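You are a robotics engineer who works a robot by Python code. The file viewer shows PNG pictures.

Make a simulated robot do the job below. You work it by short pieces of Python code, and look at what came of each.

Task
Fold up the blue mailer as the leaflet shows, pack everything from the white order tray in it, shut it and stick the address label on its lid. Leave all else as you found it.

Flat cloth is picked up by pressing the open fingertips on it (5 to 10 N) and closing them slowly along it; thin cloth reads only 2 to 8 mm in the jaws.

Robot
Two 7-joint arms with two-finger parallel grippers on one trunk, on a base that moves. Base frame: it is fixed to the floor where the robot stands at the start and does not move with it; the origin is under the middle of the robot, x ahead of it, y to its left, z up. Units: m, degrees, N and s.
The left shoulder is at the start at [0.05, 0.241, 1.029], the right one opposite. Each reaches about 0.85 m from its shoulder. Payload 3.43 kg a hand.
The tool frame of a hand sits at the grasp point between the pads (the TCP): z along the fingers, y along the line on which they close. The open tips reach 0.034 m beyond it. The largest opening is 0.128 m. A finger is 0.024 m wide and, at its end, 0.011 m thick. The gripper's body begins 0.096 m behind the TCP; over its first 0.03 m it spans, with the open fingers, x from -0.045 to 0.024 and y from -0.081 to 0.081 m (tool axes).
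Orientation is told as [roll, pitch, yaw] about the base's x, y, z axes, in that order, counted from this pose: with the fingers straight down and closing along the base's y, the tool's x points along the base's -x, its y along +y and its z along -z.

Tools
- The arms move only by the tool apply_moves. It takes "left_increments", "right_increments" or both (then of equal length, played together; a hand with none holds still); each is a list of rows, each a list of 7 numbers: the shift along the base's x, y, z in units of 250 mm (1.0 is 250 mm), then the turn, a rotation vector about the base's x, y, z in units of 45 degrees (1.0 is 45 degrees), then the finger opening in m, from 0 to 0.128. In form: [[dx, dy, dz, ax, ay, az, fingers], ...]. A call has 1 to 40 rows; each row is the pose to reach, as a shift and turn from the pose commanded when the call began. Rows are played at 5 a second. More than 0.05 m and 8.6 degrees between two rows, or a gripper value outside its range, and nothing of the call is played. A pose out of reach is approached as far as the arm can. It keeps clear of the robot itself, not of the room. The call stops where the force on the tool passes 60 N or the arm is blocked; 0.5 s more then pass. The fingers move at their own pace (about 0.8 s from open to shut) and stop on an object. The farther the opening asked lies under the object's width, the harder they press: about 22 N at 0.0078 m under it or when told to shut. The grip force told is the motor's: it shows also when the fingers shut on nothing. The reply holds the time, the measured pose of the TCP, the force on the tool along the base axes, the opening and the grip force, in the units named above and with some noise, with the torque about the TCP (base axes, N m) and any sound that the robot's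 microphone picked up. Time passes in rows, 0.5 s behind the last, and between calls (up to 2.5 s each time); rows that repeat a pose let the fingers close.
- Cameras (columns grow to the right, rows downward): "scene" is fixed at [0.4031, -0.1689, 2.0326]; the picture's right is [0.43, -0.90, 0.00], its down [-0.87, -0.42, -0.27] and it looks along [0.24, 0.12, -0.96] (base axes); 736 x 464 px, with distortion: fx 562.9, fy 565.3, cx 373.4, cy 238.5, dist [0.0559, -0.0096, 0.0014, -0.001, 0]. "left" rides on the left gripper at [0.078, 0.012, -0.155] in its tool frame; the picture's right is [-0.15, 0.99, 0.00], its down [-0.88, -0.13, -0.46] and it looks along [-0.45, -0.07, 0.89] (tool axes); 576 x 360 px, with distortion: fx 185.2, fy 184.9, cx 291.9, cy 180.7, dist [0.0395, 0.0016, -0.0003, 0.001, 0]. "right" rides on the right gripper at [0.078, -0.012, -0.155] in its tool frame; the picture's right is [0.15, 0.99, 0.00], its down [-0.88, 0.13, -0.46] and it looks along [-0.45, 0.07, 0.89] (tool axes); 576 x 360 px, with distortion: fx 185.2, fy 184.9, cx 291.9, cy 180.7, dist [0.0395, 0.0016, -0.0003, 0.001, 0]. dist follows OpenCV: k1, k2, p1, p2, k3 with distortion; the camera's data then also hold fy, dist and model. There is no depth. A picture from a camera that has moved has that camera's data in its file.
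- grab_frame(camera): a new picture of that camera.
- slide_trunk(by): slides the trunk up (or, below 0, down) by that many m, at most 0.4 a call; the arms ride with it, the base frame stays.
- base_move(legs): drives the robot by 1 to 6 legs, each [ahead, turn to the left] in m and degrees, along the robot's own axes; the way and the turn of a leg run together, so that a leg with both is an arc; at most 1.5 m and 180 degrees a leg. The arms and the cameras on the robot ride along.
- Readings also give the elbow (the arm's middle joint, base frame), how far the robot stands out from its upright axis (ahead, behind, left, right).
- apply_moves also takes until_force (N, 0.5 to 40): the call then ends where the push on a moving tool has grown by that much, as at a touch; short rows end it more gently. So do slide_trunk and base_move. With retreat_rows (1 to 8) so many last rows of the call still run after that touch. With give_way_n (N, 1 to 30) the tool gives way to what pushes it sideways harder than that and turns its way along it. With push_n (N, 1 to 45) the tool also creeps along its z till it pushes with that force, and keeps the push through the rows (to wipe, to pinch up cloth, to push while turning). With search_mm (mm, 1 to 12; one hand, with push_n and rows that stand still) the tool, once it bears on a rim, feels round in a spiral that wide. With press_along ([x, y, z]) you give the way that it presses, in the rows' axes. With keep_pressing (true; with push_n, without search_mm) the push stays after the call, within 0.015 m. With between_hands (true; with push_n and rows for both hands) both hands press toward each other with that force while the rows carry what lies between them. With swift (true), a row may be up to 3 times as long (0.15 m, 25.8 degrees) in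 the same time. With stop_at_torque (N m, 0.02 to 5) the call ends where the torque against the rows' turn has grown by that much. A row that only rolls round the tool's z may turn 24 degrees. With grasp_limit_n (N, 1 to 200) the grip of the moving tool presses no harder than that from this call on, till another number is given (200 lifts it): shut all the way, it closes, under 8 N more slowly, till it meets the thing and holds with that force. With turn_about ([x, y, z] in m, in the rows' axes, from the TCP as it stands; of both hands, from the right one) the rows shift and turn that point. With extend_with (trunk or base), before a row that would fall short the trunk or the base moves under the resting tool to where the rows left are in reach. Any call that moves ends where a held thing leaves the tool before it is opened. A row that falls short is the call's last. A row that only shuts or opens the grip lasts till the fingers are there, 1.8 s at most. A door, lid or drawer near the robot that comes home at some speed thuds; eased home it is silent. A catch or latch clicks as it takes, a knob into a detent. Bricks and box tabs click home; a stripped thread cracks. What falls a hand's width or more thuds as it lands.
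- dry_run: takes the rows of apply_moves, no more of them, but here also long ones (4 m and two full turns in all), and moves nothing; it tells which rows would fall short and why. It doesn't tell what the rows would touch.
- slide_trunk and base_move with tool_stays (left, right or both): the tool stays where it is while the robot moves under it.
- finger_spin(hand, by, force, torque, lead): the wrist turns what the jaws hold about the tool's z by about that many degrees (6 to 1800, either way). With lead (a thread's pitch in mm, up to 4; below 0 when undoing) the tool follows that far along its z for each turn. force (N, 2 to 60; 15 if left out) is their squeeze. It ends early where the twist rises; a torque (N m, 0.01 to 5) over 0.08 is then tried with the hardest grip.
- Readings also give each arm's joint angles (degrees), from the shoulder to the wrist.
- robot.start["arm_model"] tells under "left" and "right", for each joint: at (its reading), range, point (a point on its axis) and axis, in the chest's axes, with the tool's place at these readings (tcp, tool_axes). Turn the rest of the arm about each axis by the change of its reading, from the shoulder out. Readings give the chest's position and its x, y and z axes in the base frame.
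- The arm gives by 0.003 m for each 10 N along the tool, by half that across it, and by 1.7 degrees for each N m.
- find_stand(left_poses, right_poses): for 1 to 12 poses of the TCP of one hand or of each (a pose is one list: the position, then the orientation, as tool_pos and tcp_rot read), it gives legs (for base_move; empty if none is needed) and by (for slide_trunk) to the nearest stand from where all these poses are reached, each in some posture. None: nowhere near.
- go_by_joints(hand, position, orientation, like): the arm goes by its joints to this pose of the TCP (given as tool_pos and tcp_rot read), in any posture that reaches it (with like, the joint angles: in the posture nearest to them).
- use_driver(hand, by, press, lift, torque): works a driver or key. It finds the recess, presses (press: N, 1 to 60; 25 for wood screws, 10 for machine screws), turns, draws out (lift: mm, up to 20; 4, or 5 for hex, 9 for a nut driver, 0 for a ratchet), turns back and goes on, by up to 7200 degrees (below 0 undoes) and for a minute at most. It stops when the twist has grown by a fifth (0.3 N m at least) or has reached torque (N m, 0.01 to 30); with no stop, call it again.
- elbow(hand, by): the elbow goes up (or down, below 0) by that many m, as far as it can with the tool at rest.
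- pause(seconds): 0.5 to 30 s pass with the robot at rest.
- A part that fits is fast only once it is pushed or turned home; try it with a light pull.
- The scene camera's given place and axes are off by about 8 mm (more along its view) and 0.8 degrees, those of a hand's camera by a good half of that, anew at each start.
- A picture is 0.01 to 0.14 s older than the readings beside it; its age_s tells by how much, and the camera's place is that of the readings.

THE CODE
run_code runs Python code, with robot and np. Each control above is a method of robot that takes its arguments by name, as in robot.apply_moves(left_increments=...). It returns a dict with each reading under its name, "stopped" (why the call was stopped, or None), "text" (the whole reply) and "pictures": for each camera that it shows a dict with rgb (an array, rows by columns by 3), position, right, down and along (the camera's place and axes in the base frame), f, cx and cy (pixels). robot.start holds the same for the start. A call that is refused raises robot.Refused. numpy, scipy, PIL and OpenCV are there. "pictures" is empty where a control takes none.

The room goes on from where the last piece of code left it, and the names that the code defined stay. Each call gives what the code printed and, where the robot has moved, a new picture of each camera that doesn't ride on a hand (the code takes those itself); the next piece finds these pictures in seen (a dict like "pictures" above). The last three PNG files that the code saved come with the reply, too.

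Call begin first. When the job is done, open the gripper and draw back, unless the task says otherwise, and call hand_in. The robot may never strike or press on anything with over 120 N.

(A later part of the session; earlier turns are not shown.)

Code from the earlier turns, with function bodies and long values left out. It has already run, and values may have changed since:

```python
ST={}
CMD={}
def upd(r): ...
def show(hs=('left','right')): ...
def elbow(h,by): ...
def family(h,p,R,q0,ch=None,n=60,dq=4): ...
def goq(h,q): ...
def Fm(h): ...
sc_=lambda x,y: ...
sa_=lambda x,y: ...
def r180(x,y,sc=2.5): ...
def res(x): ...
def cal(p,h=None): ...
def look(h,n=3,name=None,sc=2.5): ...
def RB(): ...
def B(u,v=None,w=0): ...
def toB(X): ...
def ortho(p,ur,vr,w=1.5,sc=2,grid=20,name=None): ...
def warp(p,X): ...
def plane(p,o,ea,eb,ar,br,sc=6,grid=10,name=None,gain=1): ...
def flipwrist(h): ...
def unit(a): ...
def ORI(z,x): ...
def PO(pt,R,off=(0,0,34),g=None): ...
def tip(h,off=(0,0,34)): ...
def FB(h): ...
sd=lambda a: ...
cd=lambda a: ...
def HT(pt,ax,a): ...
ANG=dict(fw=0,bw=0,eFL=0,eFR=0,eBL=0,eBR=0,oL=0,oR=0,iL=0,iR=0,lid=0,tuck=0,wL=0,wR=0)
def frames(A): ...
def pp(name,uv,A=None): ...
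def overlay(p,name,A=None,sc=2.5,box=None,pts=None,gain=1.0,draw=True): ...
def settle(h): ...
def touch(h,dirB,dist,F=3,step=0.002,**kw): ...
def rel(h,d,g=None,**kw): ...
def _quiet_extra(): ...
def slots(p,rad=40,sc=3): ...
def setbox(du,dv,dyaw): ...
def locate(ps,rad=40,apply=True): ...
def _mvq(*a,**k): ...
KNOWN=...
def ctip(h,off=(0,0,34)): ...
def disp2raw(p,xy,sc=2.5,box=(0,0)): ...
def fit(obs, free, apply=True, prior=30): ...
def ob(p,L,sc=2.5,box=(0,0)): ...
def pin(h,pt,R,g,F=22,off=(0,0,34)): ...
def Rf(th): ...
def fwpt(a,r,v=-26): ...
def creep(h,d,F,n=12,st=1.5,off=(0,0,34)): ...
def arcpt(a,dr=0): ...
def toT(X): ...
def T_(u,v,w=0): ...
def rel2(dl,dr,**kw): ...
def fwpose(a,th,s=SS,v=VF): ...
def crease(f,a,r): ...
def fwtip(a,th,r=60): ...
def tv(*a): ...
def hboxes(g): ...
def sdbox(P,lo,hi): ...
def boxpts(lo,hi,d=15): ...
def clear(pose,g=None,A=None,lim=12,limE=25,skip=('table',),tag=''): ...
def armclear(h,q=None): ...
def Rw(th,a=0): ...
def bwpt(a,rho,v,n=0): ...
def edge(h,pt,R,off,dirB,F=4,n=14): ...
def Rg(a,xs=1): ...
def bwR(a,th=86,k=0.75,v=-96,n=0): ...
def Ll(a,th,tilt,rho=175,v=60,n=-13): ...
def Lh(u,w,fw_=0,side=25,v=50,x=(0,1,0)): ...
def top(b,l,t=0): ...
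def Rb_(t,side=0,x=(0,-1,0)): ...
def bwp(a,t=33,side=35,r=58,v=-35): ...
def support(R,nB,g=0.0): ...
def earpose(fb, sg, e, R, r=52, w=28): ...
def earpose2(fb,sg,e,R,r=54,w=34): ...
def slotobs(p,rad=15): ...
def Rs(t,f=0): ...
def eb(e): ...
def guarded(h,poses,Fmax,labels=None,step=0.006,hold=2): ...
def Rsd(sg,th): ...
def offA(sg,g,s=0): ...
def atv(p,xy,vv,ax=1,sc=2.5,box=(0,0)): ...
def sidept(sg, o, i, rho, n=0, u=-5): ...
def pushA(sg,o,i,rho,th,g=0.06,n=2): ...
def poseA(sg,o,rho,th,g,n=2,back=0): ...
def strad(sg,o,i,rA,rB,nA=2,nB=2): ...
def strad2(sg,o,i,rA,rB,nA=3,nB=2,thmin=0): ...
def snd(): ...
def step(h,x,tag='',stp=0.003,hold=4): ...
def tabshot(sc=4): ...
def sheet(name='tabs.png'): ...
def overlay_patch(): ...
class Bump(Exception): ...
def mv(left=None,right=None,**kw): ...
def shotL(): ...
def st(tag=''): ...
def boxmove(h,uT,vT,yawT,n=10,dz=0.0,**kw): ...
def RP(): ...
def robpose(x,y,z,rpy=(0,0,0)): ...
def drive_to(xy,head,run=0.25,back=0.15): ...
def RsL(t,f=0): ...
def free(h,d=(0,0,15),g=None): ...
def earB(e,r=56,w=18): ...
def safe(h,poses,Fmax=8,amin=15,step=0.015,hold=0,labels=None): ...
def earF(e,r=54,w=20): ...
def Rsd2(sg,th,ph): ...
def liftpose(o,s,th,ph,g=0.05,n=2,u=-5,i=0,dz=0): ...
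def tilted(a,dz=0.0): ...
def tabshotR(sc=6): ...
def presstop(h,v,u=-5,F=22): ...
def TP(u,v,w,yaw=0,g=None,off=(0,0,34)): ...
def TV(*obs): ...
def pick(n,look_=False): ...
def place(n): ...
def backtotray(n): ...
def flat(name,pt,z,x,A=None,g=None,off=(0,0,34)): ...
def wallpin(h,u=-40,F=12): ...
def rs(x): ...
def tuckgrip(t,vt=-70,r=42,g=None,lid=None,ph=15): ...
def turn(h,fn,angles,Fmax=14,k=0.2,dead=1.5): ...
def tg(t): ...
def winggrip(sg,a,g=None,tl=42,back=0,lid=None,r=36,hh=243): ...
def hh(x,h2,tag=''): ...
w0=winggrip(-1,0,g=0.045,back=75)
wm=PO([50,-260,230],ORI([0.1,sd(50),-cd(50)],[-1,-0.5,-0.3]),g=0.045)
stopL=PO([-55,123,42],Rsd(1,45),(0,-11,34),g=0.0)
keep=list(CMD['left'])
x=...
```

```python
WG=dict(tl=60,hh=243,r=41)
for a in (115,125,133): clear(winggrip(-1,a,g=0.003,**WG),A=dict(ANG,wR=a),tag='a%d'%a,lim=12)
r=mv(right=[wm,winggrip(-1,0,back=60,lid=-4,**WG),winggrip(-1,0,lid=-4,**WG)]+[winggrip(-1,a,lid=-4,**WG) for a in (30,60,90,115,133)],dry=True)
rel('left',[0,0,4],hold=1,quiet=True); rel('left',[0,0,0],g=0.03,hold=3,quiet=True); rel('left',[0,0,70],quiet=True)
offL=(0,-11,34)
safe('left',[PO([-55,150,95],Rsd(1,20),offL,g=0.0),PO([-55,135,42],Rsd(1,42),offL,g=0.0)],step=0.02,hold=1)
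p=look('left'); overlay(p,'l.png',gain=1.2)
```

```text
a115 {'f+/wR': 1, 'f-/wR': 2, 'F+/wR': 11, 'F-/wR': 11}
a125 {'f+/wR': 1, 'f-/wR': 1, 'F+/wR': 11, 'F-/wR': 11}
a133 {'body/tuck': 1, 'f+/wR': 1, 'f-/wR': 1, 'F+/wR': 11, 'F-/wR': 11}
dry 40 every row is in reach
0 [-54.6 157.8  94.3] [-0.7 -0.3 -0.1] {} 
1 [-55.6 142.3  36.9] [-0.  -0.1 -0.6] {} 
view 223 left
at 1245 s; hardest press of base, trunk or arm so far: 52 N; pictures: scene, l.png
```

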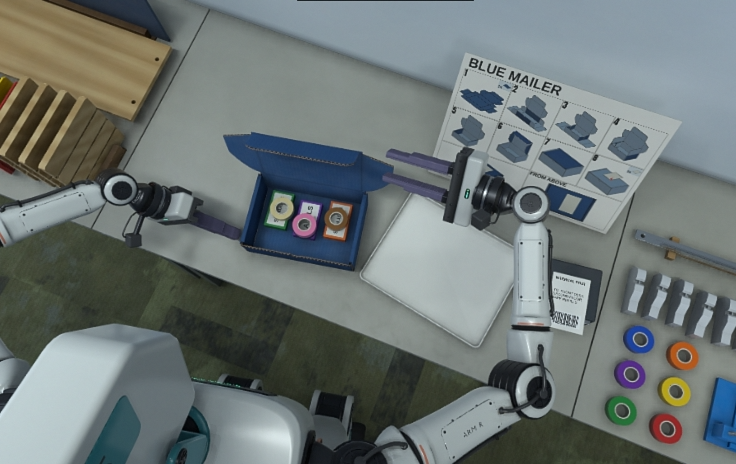

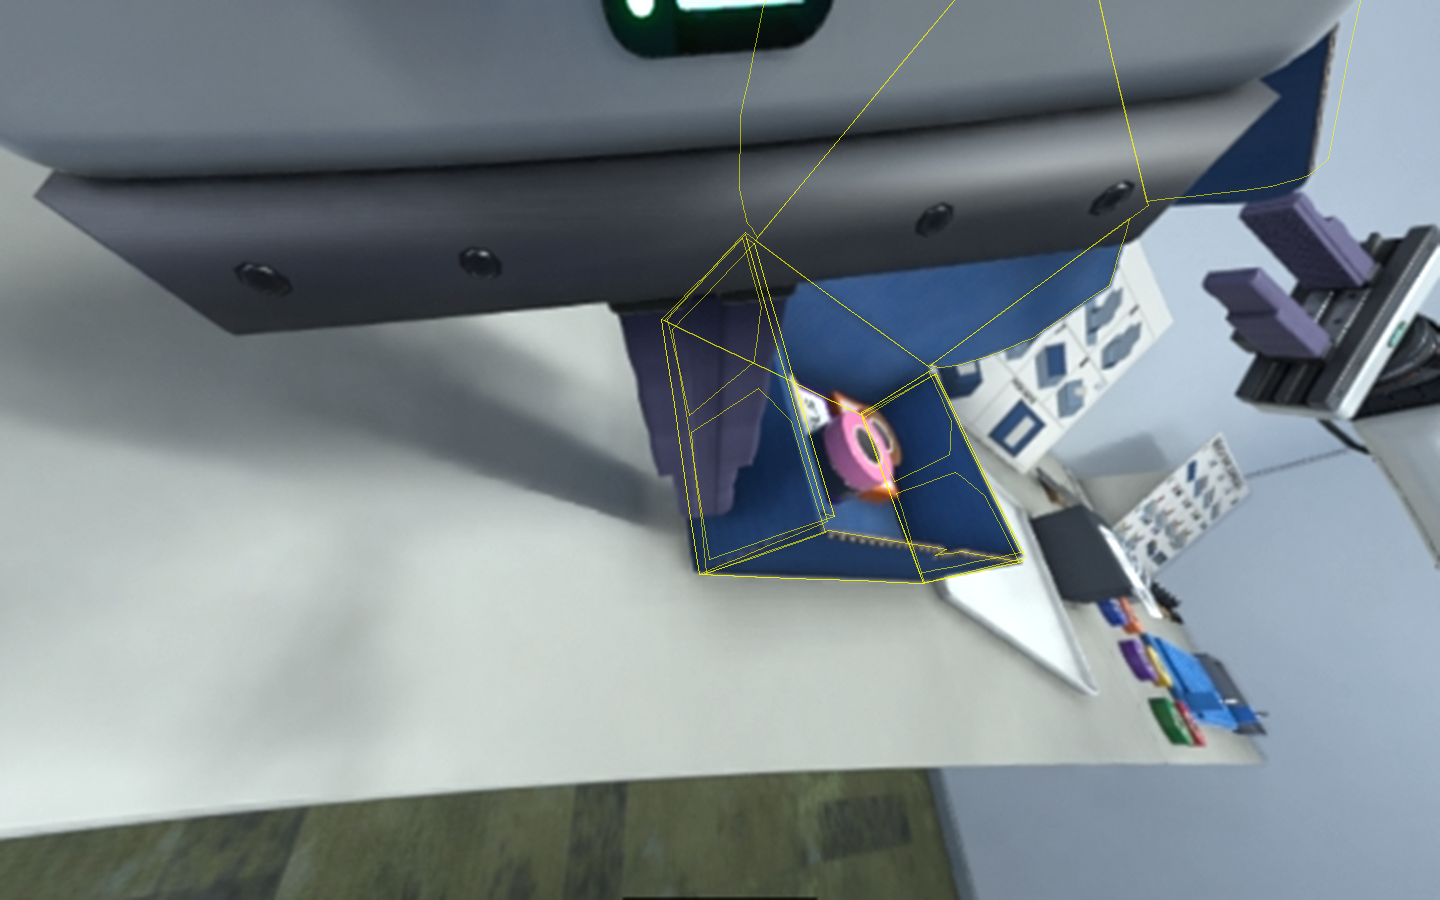

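```python
step('left',PO([-55,120.5,42],Rsd(1,42),offL,g=0.0),stp=0.004,hold=1)
ANG['lid']=-7
ok=safe('right',[wm,winggrip(-1,0,back=62,lid=-4,g=0.045,**WG)],step=0.02,amin=25,hold=1)
q=look('right'); overlay(q,'r0.png',gain=1.2)
if ok:
    safe('right',[winggrip(-1,0,lid=-4,g=0.045,**WG)],step=0.01,hold=1)
    rel('right',[0,0,0],g=0.02,hold=3,quiet=True); rel('right',[0,0,0],g=0.0,hold=4); ANG['lid']=-4
    q=look('right'); overlay(q,'r.png',gain=1.2)
```

```text
[-58.2 128.5  36.7] [-1.   0.3  0.6] [0.01, 0.04, 0.01] 0.0 16.9 []
0 [  50.3 -258.   230.3] [0.3 0.1 0. ] {} 
1 [  99.1 -206.   193.8] [-0.4  0.2 -0.4] {} 
view 224 right
0 [  96.1 -150.1  162.5] [ 0.8 -0.6 -0.1] {} 
R p [ 0.8172 -0.0091  0.9801] rpy [14.1, -59.5, 92.5] F [-0.8, -0.6, -0.4] T [-0.03, 0.08, 0.02] w 0.0017 gf 21.5 J [66, 31, -41, 39, 110, -97, -80]
view 225 right
at 1256 s; hardest press of base, trunk or arm so far: 52 N; pictures: scene, r0.png, r.png
```

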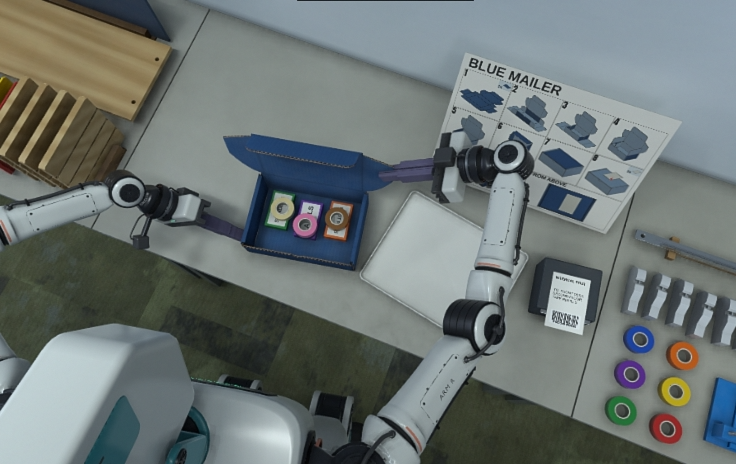

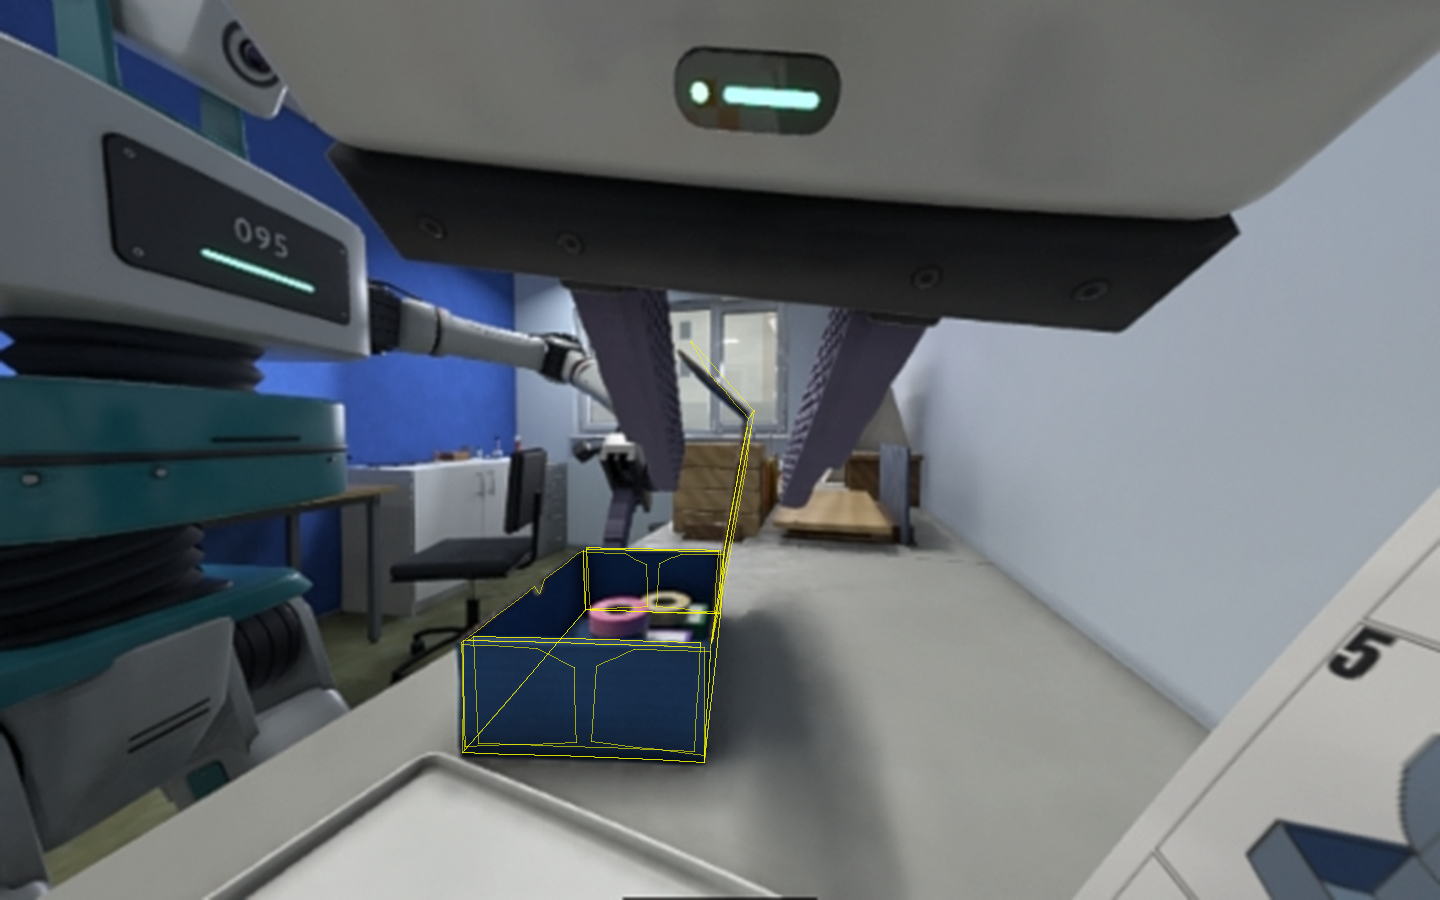

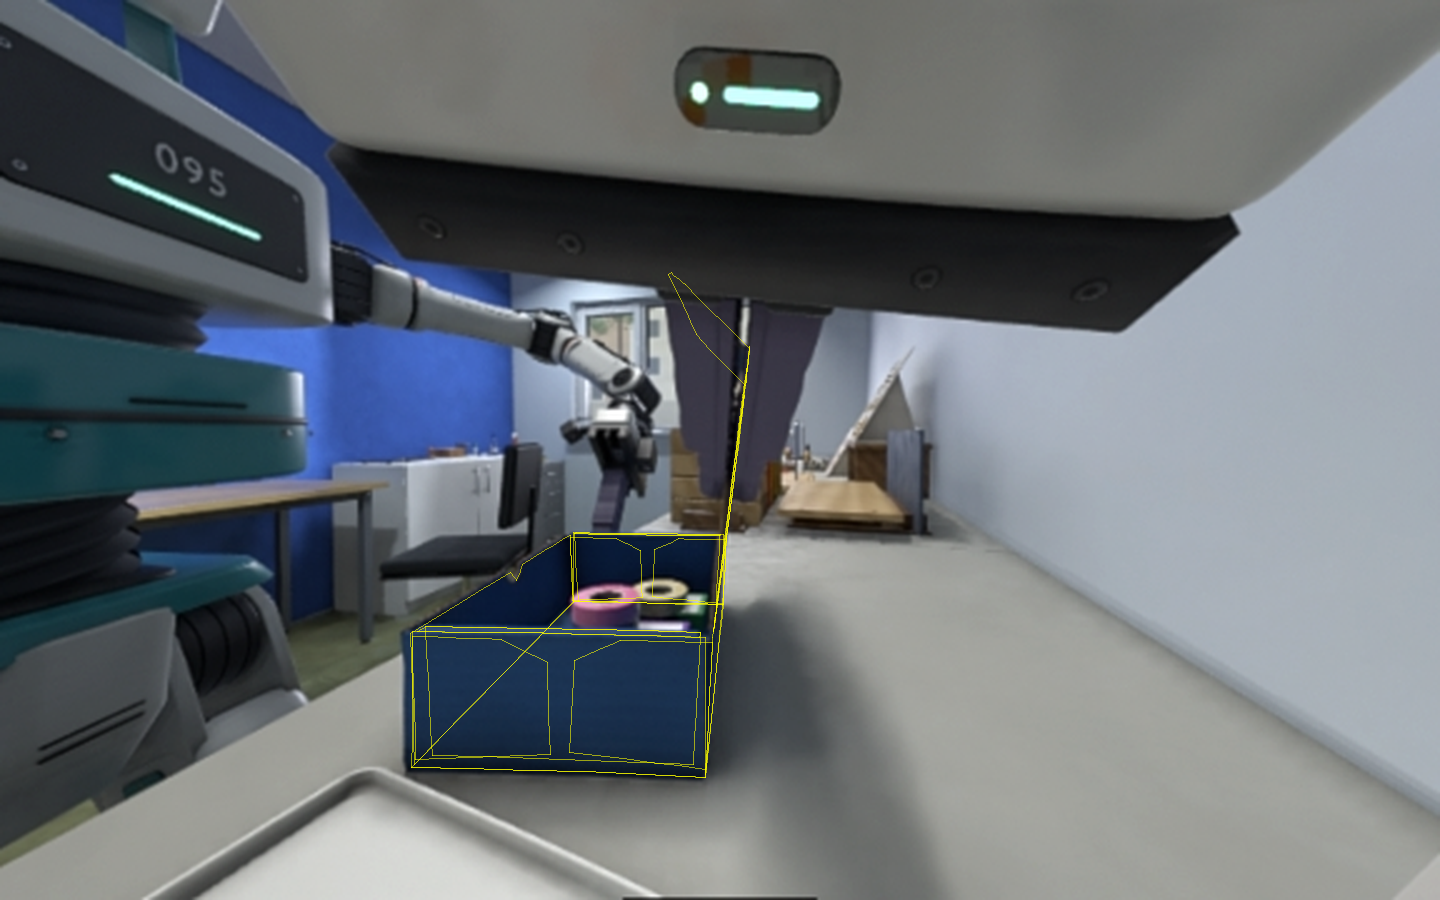

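```python
ok,cw=turn('right',lambda a:winggrip(-1,a,lid=-4,**WG),list(range(8,91,8))+[90])
ANG['wR']=90; print(FB('left')); show(['right'])
p=look('left'); overlay(p,'l.png',gain=1.2); q=look('right'); overlay(q,'r.png',gain=1.2)
```

```text
8 [ 0.3 -1.3  1.9] [-0.01  0.    0.04] [0. 0. 0.] 0.0017 
16 [1.5 0.4 2.3] [ 0.2  -0.15  0.  ] [0.  0.  0.1] 0.0017 
24 [ 1.3 -2.1  0.5] [ 0.06 -0.14  0.04] [0.  0.  0.2] 0.0017 
32 [ 0.6 -1.1 -0.5] [ 0.12 -0.09  0.01] [ 0.  -0.1  0.2] 0.0017 
40 [-0.3 -1.   0.8] [0.07 0.01 0.08] [ 0.  -0.1  0.2] 0.0017 
48 [ 1.2 -2.1  0. ] [-0.01 -0.1  -0.02] [ 0.  -0.1  0.2] 0.0017 
56 [ 1.3 -1.1 -1. ] [-0.05 -0.04  0.  ] [ 0.  -0.2  0.2] 0.0017 
64 [ 2.2 -1.9 -0.3] [-0.05 -0.03 -0.05] [ 0.  -0.2  0.2] 0.0017 
72 [ 1.2 -2.1 -1.3] [-0.06 -0.02 -0.04] [ 0.1 -0.3  0.2] 0.0017 
80 [ 0.5 -2.4  1. ] [-0.01 -0.12 -0.1 ] [ 0.1 -0.4  0.2] 0.0017 
88 [ 1.2 -2.1 -0.5] [-0.04 -0.14 -0.06] [ 0.1 -0.6  0.2] 0.0017 
90 [ 1.5 -2.8  0.5] [-0.01 -0.11 -0.06] [ 0.1 -0.7  0.2] 0.0017 
[-0.0525  2.9116  0.6   ]
R p [0.7296 0.0412 0.9895] rpy [-0.3, -53.4, 14.6] F [2.2, -2.3, 0.5] T [0.02, -0.11, -0.06] w 0.0017 gf 22.0 J [46, 32, -53, 126, 12, -97, 61]
view 226 left
view 227 right
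at 1266 s; hardest press of base, trunk or arm so far: 52 N; pictures: scene, l.png, r.png
```

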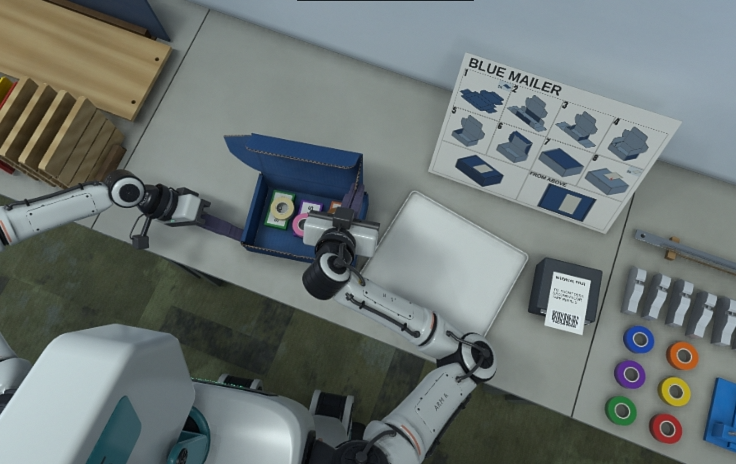

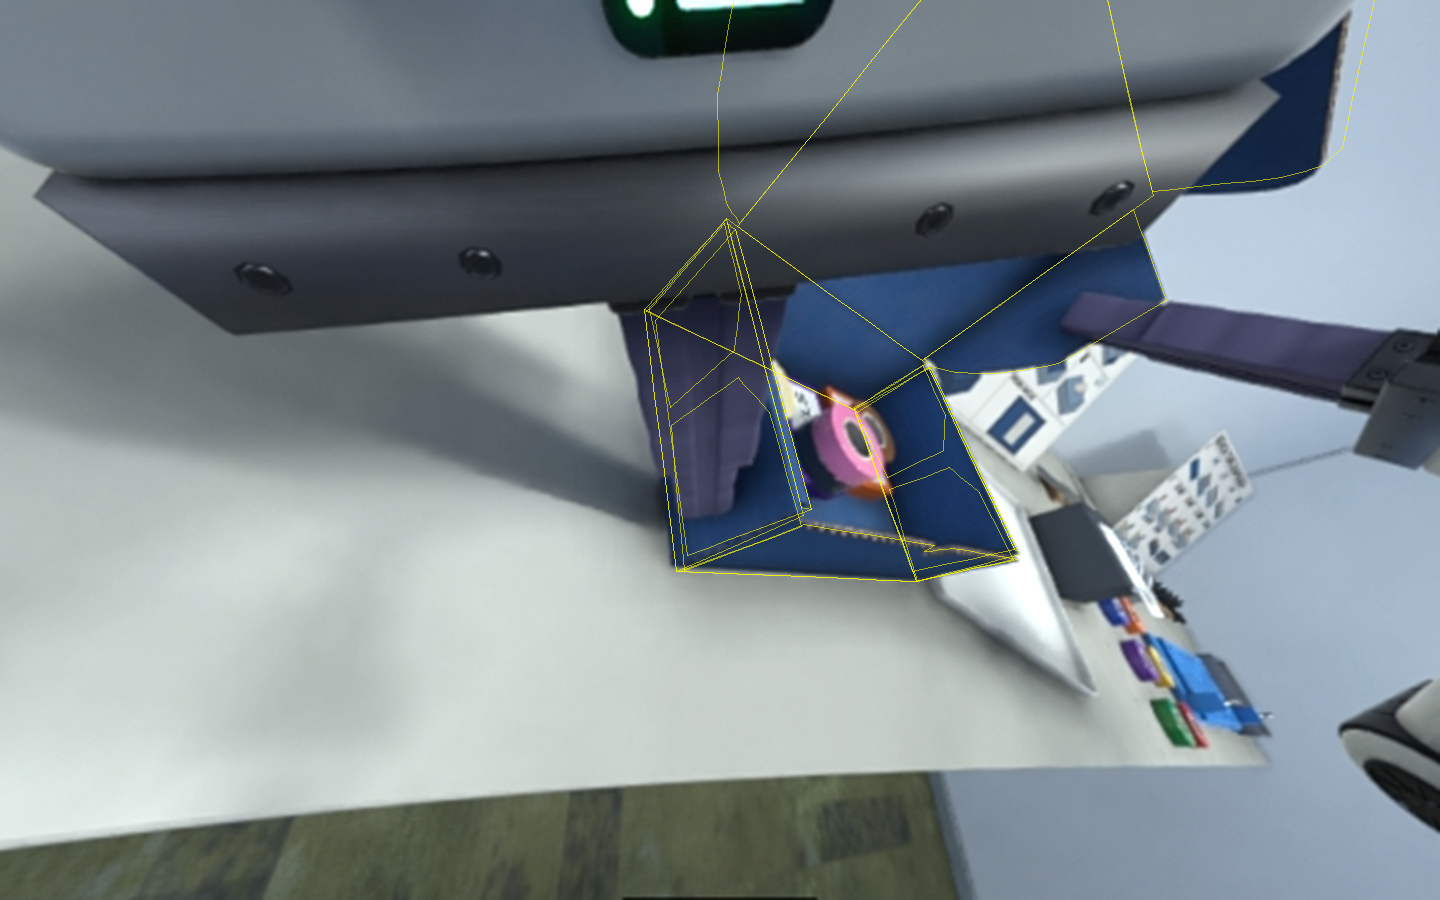

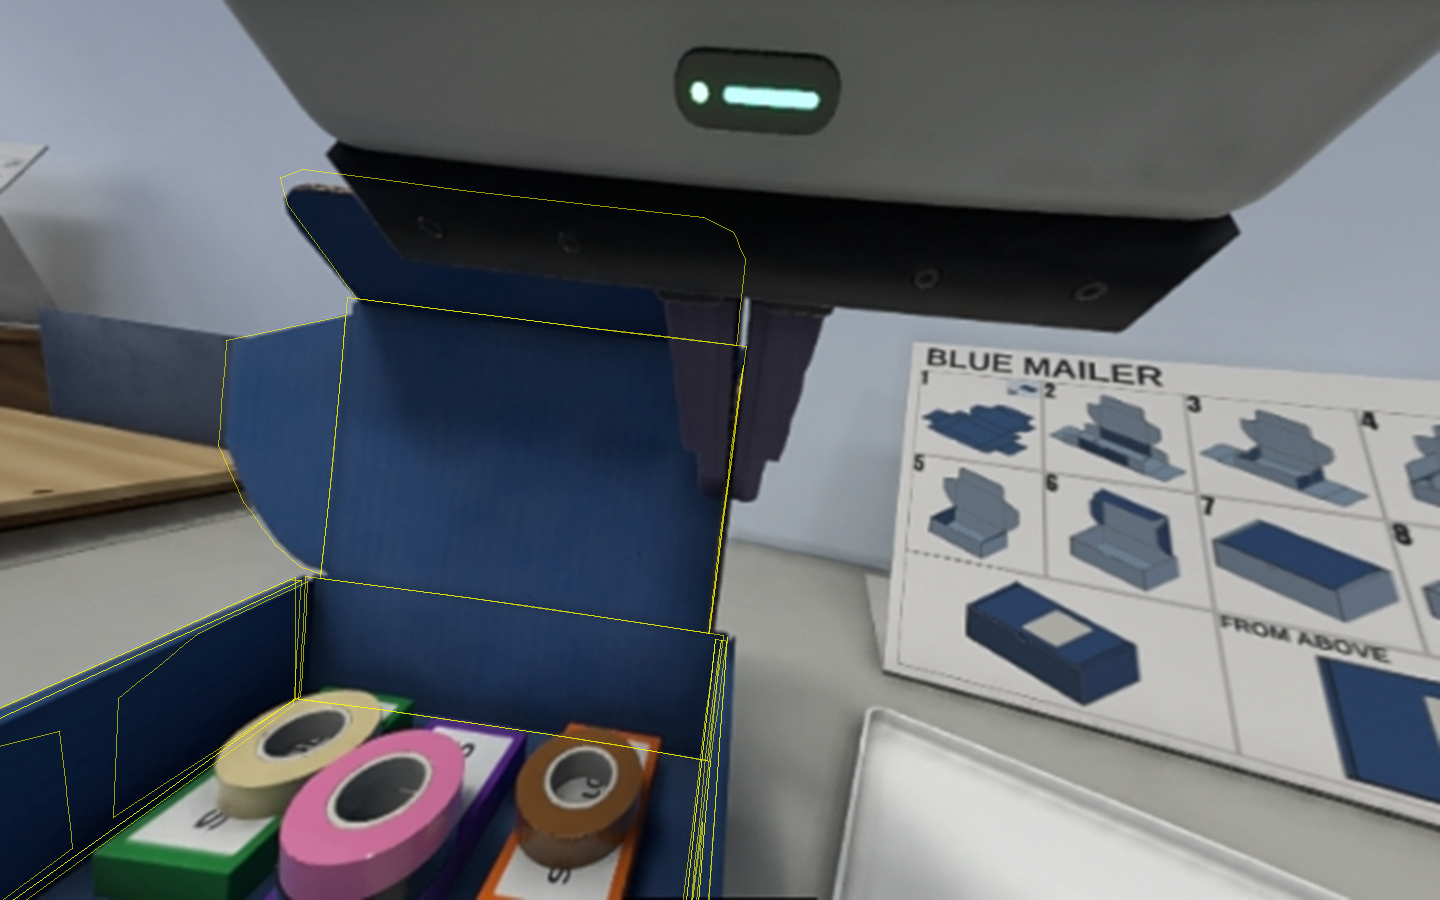

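```python
def wg(sg,a,c,lid=-4):
    x=winggrip(sg,a,lid=lid,**WG); return (x[0]+RB()@c/1000,x[1],None)
r=mv(right=[wg(-1,a,cw) for a in (100,110,120,129)],dry=True)
if 'every row' in r['text']:
    ok,cw2=turn('right',lambda a:wg(-1,a,cw),[98,106,114,122,128]); show(['right'])
    s=look('scene'); overlay(s,'s.png',A=dict(ANG,wR=128),sc=5,box=(205,90,415,290))
    turn('right',lambda a:wg(-1,a,cw),[118,108,98,90,84])
    rel('right',[0,0,0],g=0.03,hold=5,quiet=True)
    ANG['wR']=84; q=look('right'); overlay(q,'r.png',gain=1.5,box=(200,100,400,290),sc=5)
```

```text
dry 8 every row is in reach
98 [-0.3 -2.2 -1.9] [-0.1  -0.05 -0.01] [0. 0. 0.] 0.0017 
106 [ 1.3 -3.1 -0.5] [-0.1  -0.1  -0.07] [ 0.  -0.1 -0.1] 0.0017 
114 [ 1.2 -1.3 -0.5] [-0.03 -0.07  0.04] [ 0.  -0.5 -0.1] 0.0017 
122 [ 0.6 -1.1 -1.8] [-0.1  -0.04  0.04] [ 0.  -0.5 -0.1] 0.0017 
128 [ 1.4 -1.9  0.7] [-0.04 -0.05  0.03] [ 0.  -0.5 -0.1] 0.0017 
R p [0.7347 0.085  0.9866] rpy [-7.7, -54.5, -16.7] F [1.8, -1.5, 0.7] T [-0.03, -0.06, 0.03] w 0.0017 gf 22.0 J [39, -11, -42, 93, -41, -115, 55]
view 228 scene
118 [ 0.6 -1.6 -0.6] [-0.    0.03 -0.05] [0. 0. 0.] 0.0017 
108 [-1.4  0.3 -1.7] [-0.01  0.18  0.06] [ 0. -0.  0.] 0.0017 
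98 [ 0.3 -0.9 -0.8] [-0.03 -0.   -0.04] [ 0. -0. -0.] 0.0017 
90 [-0.2  0.6  2.2] [-0.01 -0.05  0.01] [ 0. -0. -0.] 0.0017 
84 [0.9 1.  0.8] [-0.03 -0.12  0.06] [ 0.  -0.   0.1] 0.0017 
view 229 right
at 1276 s; hardest press of base, trunk or arm so far: 52 N; pictures: scene, s.png, r.png
```

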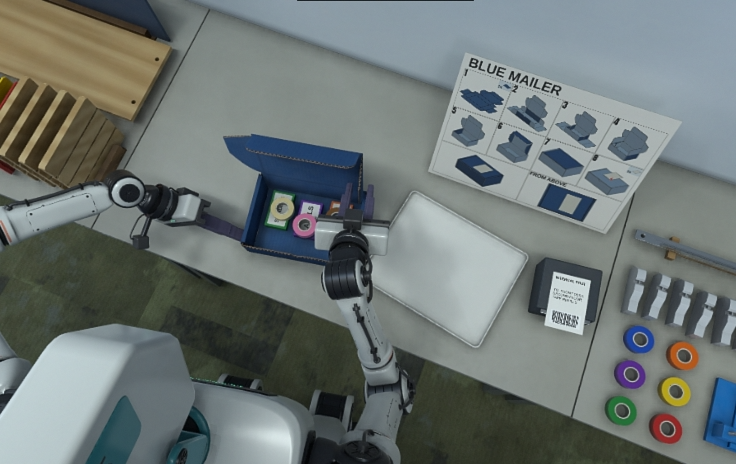

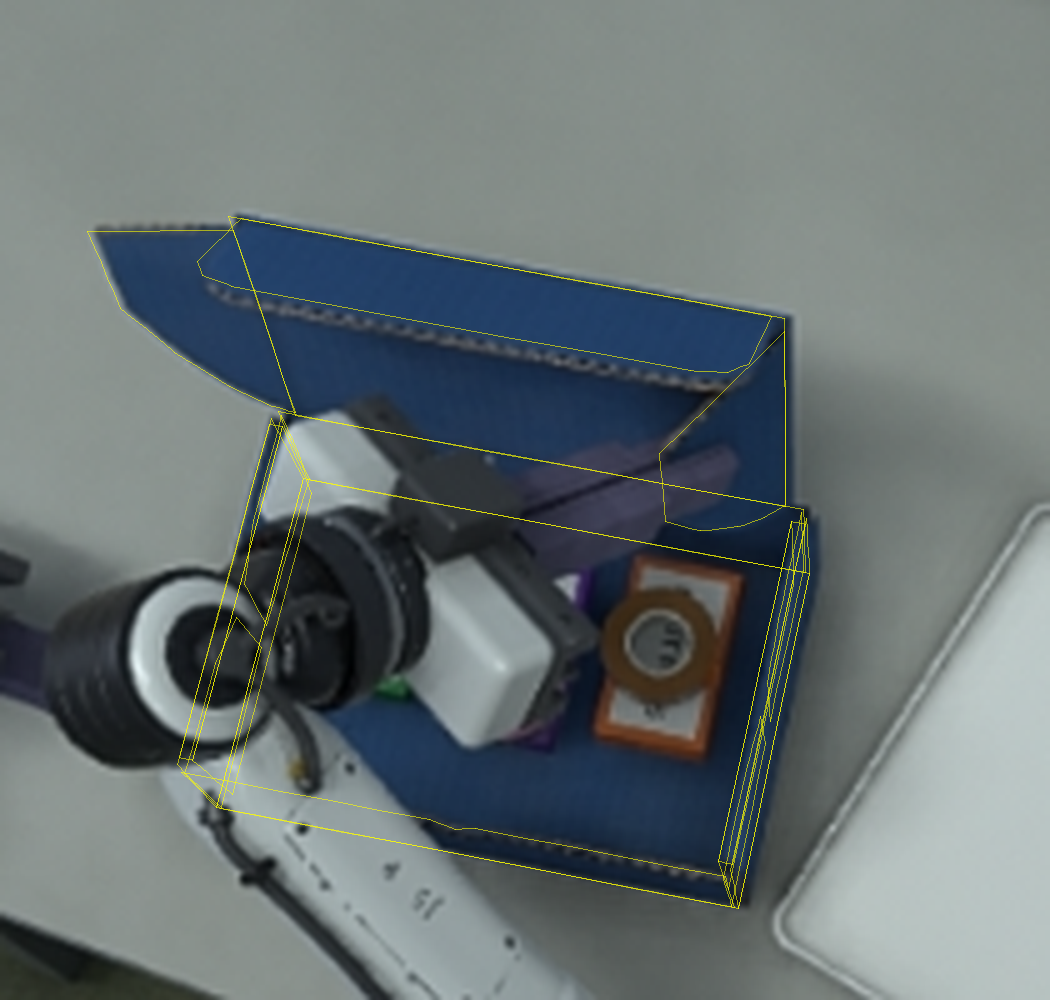

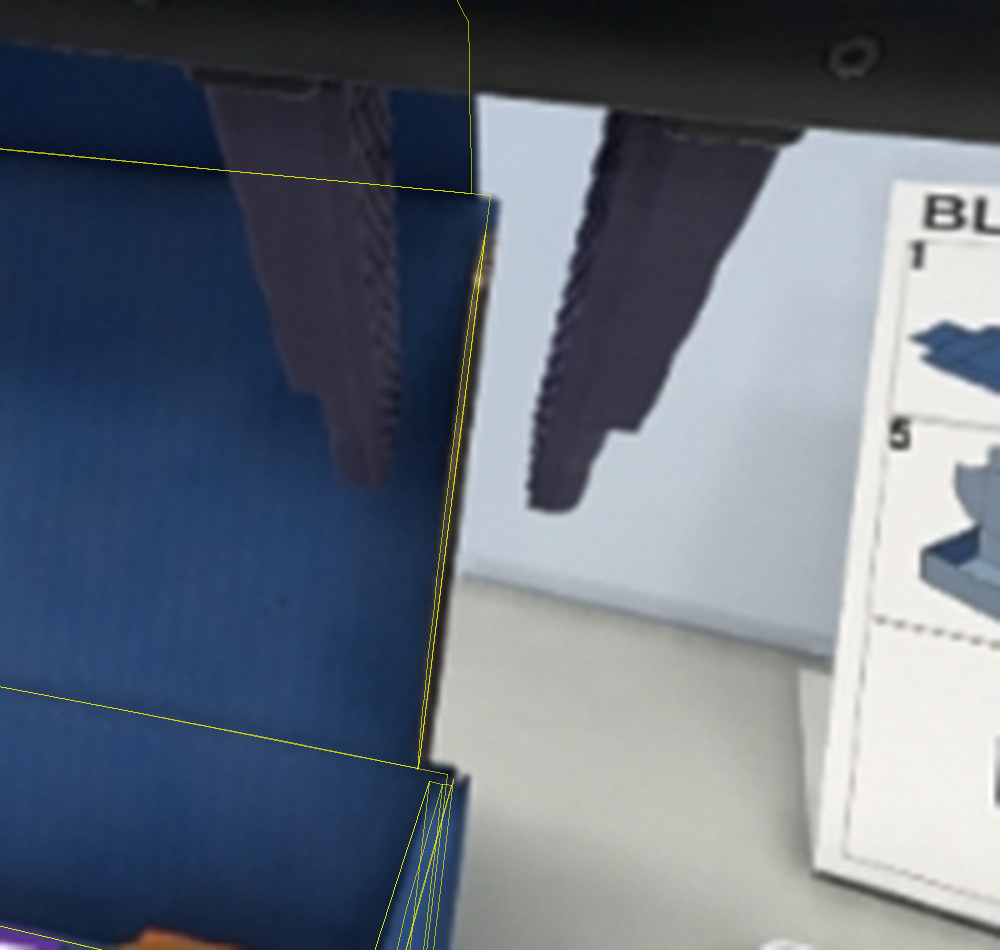

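```python
rel('right',[0,0,0],g=0.0,hold=5,quiet=True)
r=mv(right=[wg(-1,a,cw) for a in (100,110,120,127,132)],dry=True)
amax=132 if 'every row' in r['text'] else 128
turn('right',lambda a:wg(-1,a,cw),[96,108,118,126,amax]); show(['right'])
turn('right',lambda a:wg(-1,a,cw),[120,108,96,87])
rel('right',[0,0,0],g=0.03,hold=5,quiet=True)
ANG['wR']=87; q=look('right'); overlay(q,'r.png',gain=1.5,box=(200,100,400,290),sc=5)
x=winggrip(-1,87,back=50,lid=-4,g=0.03,**WG); r=mv(right=[x,PO([-20,-200,190],Rsd(-1,20),g=0.0)],dry=True); show(['right']); print(ST['right_elbow'])
```

```text
dry 9 every row is in reach
96 [ 0.9 -1.8 -1.7] [-0.1   0.01 -0.09] [0. 0. 0.] 0.0021 
108 [-0.3  0.1  0.4] [-0.02  0.06  0.02] [ 0.  -0.1 -0. ] 0.0021 
118 [ 1.6 -1.6  0.9] [-0.05 -0.1  -0.05] [ 0.  -0.1 -0. ] 0.0021 
126 [ 1.  -2.9  1.5] [-0.12 -0.09 -0.03] [ 0.  -0.1 -0. ] 0.0021 
132 [ 0.3 -2.4  0.3] [-0.09 -0.15  0.06] [ 0.  -0.3 -0. ] 0.0021 
R p [0.7354 0.0898 0.9878] rpy [-7.9, -55.1, -20.4] F [0.9, -2.2, 0.3] T [-0.05, -0.17, 0.06] w 0.0021 gf 21.8 J [39, -15, -40, 88, -47, -115, 57]
120 [ 0.6 -2.2 -1.1] [-0.15 -0.02 -0.05] [0. 0. 0.] 0.0021 
108 [ 1.6 -1.8  0.1] [-0.12 -0.09 -0.05] [ 0.  -0.1  0. ] 0.0021 
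96 [-0.5 -0.9  1.4] [ 0.01 -0.11 -0.05] [ 0.  -0.2  0. ] 0.0021 
87 [-0.2  0.1  0.8] [-0.03 -0.06 -0.03] [ 0.  -0.2  0. ] 0.0021 
view 230 right
dry 10 every row is in reach
R p [0.7308 0.0365 0.9904] rpy [0.6, -53.3, 17.2] F [0.4, -0.3, -0.1] T [-0.01, 0.0, -0.03] w 0.03 gf 0.1 J [22, 6, -23, 127, -6, -96, 21]
[0.4338, -0.1708, 0.9011]
at 1289 s; hardest press of base, trunk or arm so far: 52 N; pictures: scene, r.png
```

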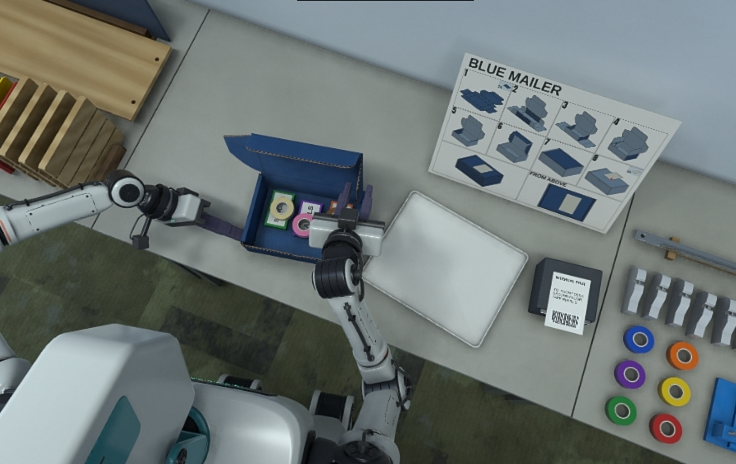

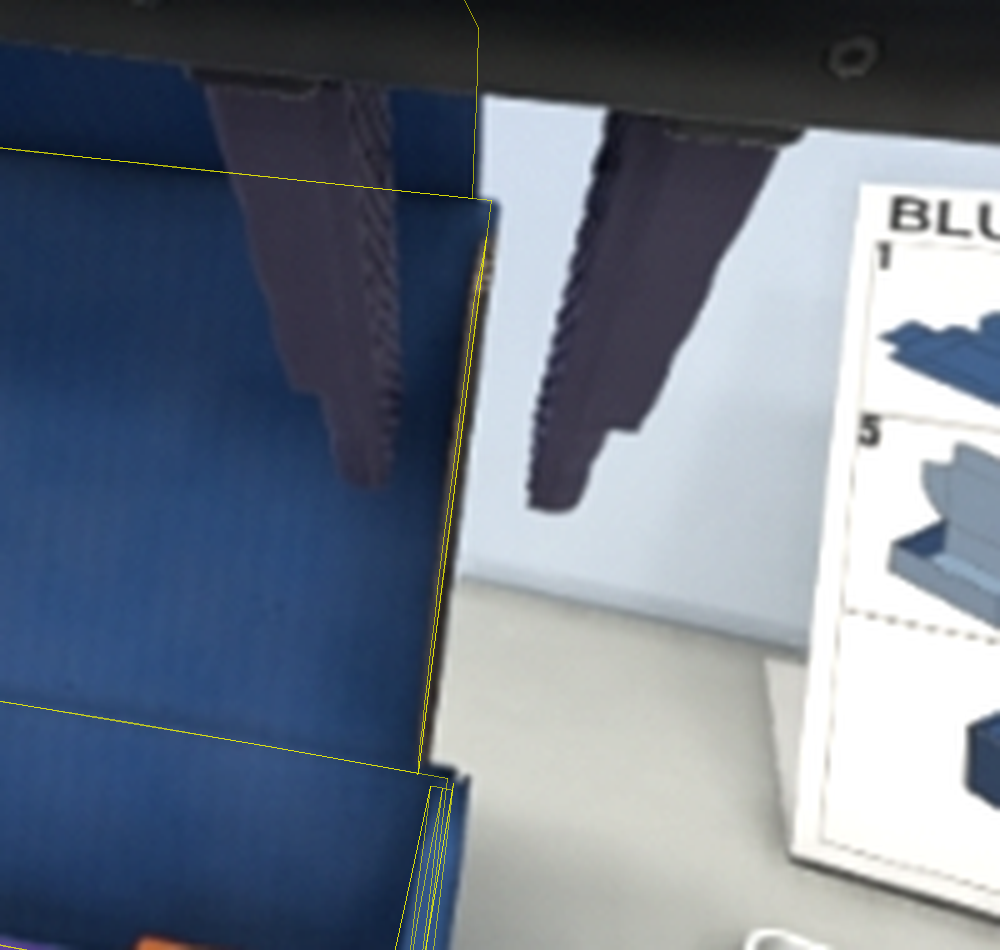

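```python
r=robot.elbow(hand='right',by=0.2); upd(r); print(r['stopped'],ST['right_elbow'],[k for k in r if k not in KNOWN]); show(['right'])
safe('right',[winggrip(-1,87,back=48,lid=-4,g=0.03,**WG)],step=0.015); print(ST['right_elbow'])
safe('right',[PO([-20,-190,190],Rsd(-1,20),g=0.0)],step=0.02); show(['right']); print(ST['right_elbow'])
offR=(0,11,34)
stopR=PO([-55,-121.5,45],Rsd(-1,38),offR,g=0.0); clear(stopR,tag='stopR',lim=5)
keep=list(CMD['right']); CMD['right']=list(stopR)
for a in (0,90,133):
    x=winggrip(1,a,g=0.003,**WG); clear(x,A=dict(ANG,wL=a),tag='a%d'%a,lim=10,limE=40); print(hh(x,'right'))
CMD['right']=keep
clear(winggrip(1,0,g=0.045,back=62,**WG),tag='pre',limE=50)
```

```text
None [0.5705, -0.3178, 1.0985] []
R p [0.7311 0.0372 0.9893] rpy [0.7, -53.3, 17.1] F [-0.5, 0.6, 0.0] T [0.0, -0.02, 0.0] w 0.03 gf 0.1 J [69, 44, -78, 127, 24, -86, 79]
0 [  15.  -112.9  197.2] [0.2 0.4 0. ] {} 
[0.5684, -0.3207, 1.106]
0 [ -18.5 -188.   187.6] [ 0.8 -0.2 -0.2] {} 
R p [ 0.7086 -0.0565  1.0196] rpy [19.8, -0.2, 14.8] F [0.8, 0.0, -0.2] T [-0.03, 0.01, 0.02] w 0.0 gf 17.3 J [76, 53, -59, 96, 98, -96, 45]
[0.5583, -0.3617, 1.1439]
stopR {'f+/tray': 17, 'f-/tray': 7, 'f+/eFR': 5, 'f+/oR': 1}
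a0 {'f+/wL': 2, 'f-/wL': 1}
(314, 'f-/body')
a90 {'f+/wL': 1, 'f-/wL': 1}
(198, 'body/body')
a133 {'body/tuck': 1, 'f+/wL': 1, 'f-/wL': 2}
(45, 'cam/body')
pre {'cam/stack': 14}
at 1294 s; hardest press of base, trunk or arm so far: 52 N; pictures: scene
```

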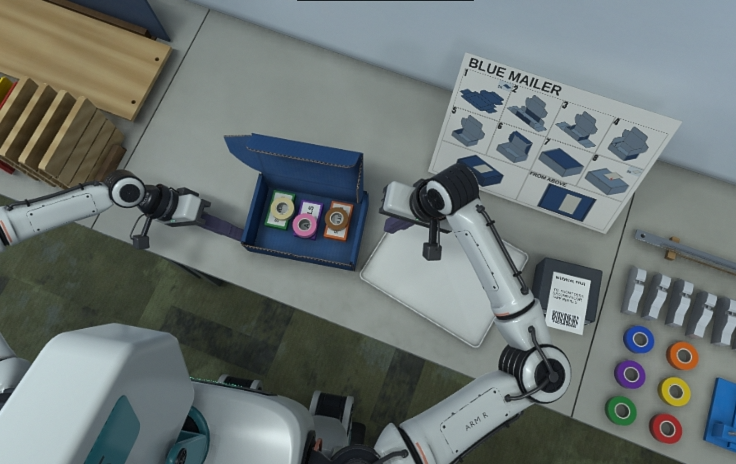

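```python
safe('left',[PO([-55,145,60],Rsd(1,42),offL,g=0.0),PO([-40,190,190],Rsd(1,30),g=0.0)],step=0.02)
ANG.update(lid=-6,tuck=56)
wmL=PO([30,205,250],ORI([0.1,-sd(48),-cd(48)],[-1,0.5,-0.3]),g=0.045)
wL0=winggrip(1,0,g=0.045,back=15,lid=-4,**WG); wL1=(wL0[0]+[0,0,0.075],wL0[1],0.045)
for t,x in (('m',wmL),('1',wL1),('0',wL0)): clear(x,tag=t,limE=40)
r=mv(left=[wmL,wL1,wL0,winggrip(1,0,lid=-4,**WG)]+[winggrip(1,a,lid=-4,**WG) for a in (30,60,90,115,132)],dry=True)
safe('right',[PO([-55,-150,110],Rsd(-1,30),offR,g=0.0),PO([-55,-135,46],Rsd(-1,38),offR,g=0.0)],step=0.02,amin=25)
step('right',PO([-55,-121,46],Rsd(-1,38),offR,g=0.0),stp=0.004,hold=1); print(ST['right_elbow'])
q=look('right'); overlay(q,'r.png',gain=1.2)
```

```text
!! off left 0.0048 0.6
0 [-57.8 150.7  55.4] [-0.6 -1.1  0.1] {} 
1 [-40.6 187.4 192.4] [1.5 1.  0.4] {} 
m {}
1 {}
0 {}
dry 39 every row is in reach
0 [ -54.3 -159.5  104.7] [0.1 0.8 0.2] {} 
1 [ -55.9 -142.9   38.5] [ 0.4 -0.  -0.9] {} 
 [ -54.6 -129.2   38. ] [-0.7 -1.1  0. ] [0.01, 0.01, 0.01] 0.0 17.5 []
[0.5127, -0.3908, 1.0711]
view 231 right
at 1301 s; hardest press of base, trunk or arm so far: 52 N; pictures: scene, r.png
```

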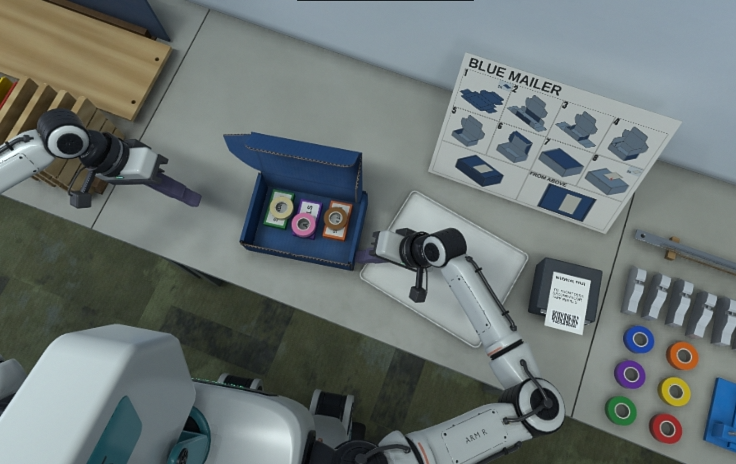

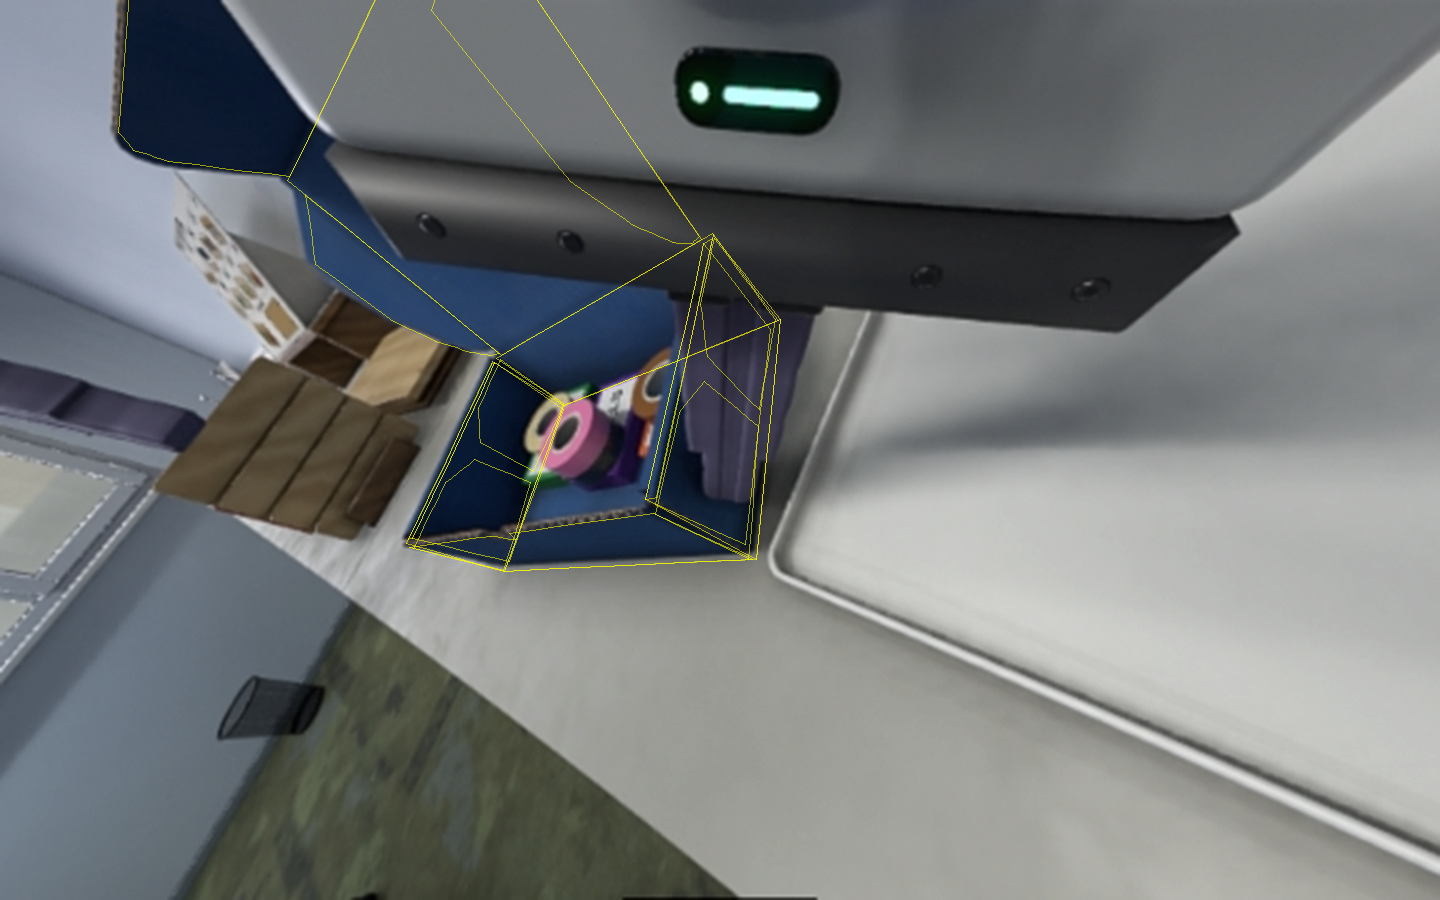

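```python
ok=safe('left',[wmL,wL1],step=0.02,amin=25,hold=1); print(ST['left_elbow'])
p=look('left'); overlay(p,'l0.png',gain=1.2)
if ok:
    wLm=((wL0[0]+wL1[0])/2,wL0[1],0.045)
    ok=safe('left',[wLm,wL0,winggrip(1,0,lid=-4,g=0.045,**WG)],step=0.012,hold=1,amin=20,Fmax=5); print(ST['left_elbow'])
if ok:
    rel('left',[0,0,0],g=0.02,hold=3,quiet=True); rel('left',[0,0,0],g=0.0,hold=4); ANG['lid']=-4
    p=look('left'); overlay(p,'l.png',gain=1.2)
```

```text
0 [ 30.8 203.2 253.7] [-0.5  1.3  0. ] {} 
!! off left 0.0042 0.7
1 [ 93.3 161.3 247.9] [ 0.1 -0.2 -0.4] {} 
[0.387, 0.487, 1.1684]
view 232 left
0 [ 95.8 161.3 209.7] [-0.1 -0.4 -0.1] {} 
1 [ 96.  160.9 172.2] [ 0.6 -1.   0.7] {} 
2 [ 93.3 148.  165. ] [ 0.  -0.3 -0.2] {} 
[0.3907, 0.4764, 1.1271]
L p [0.7221 0.3375 0.9818] rpy [-12.7, -59.2, -64.2] F [0.9, 1.4, 0.1] T [0.02, -0.09, 0.05] w 0.0023 gf 21.8 J [76, 28, -74, 38, 136, -86, -84]
view 233 left
at 1311 s; hardest press of base, trunk or arm so far: 52 N; pictures: scene, l0.png, l.png
```

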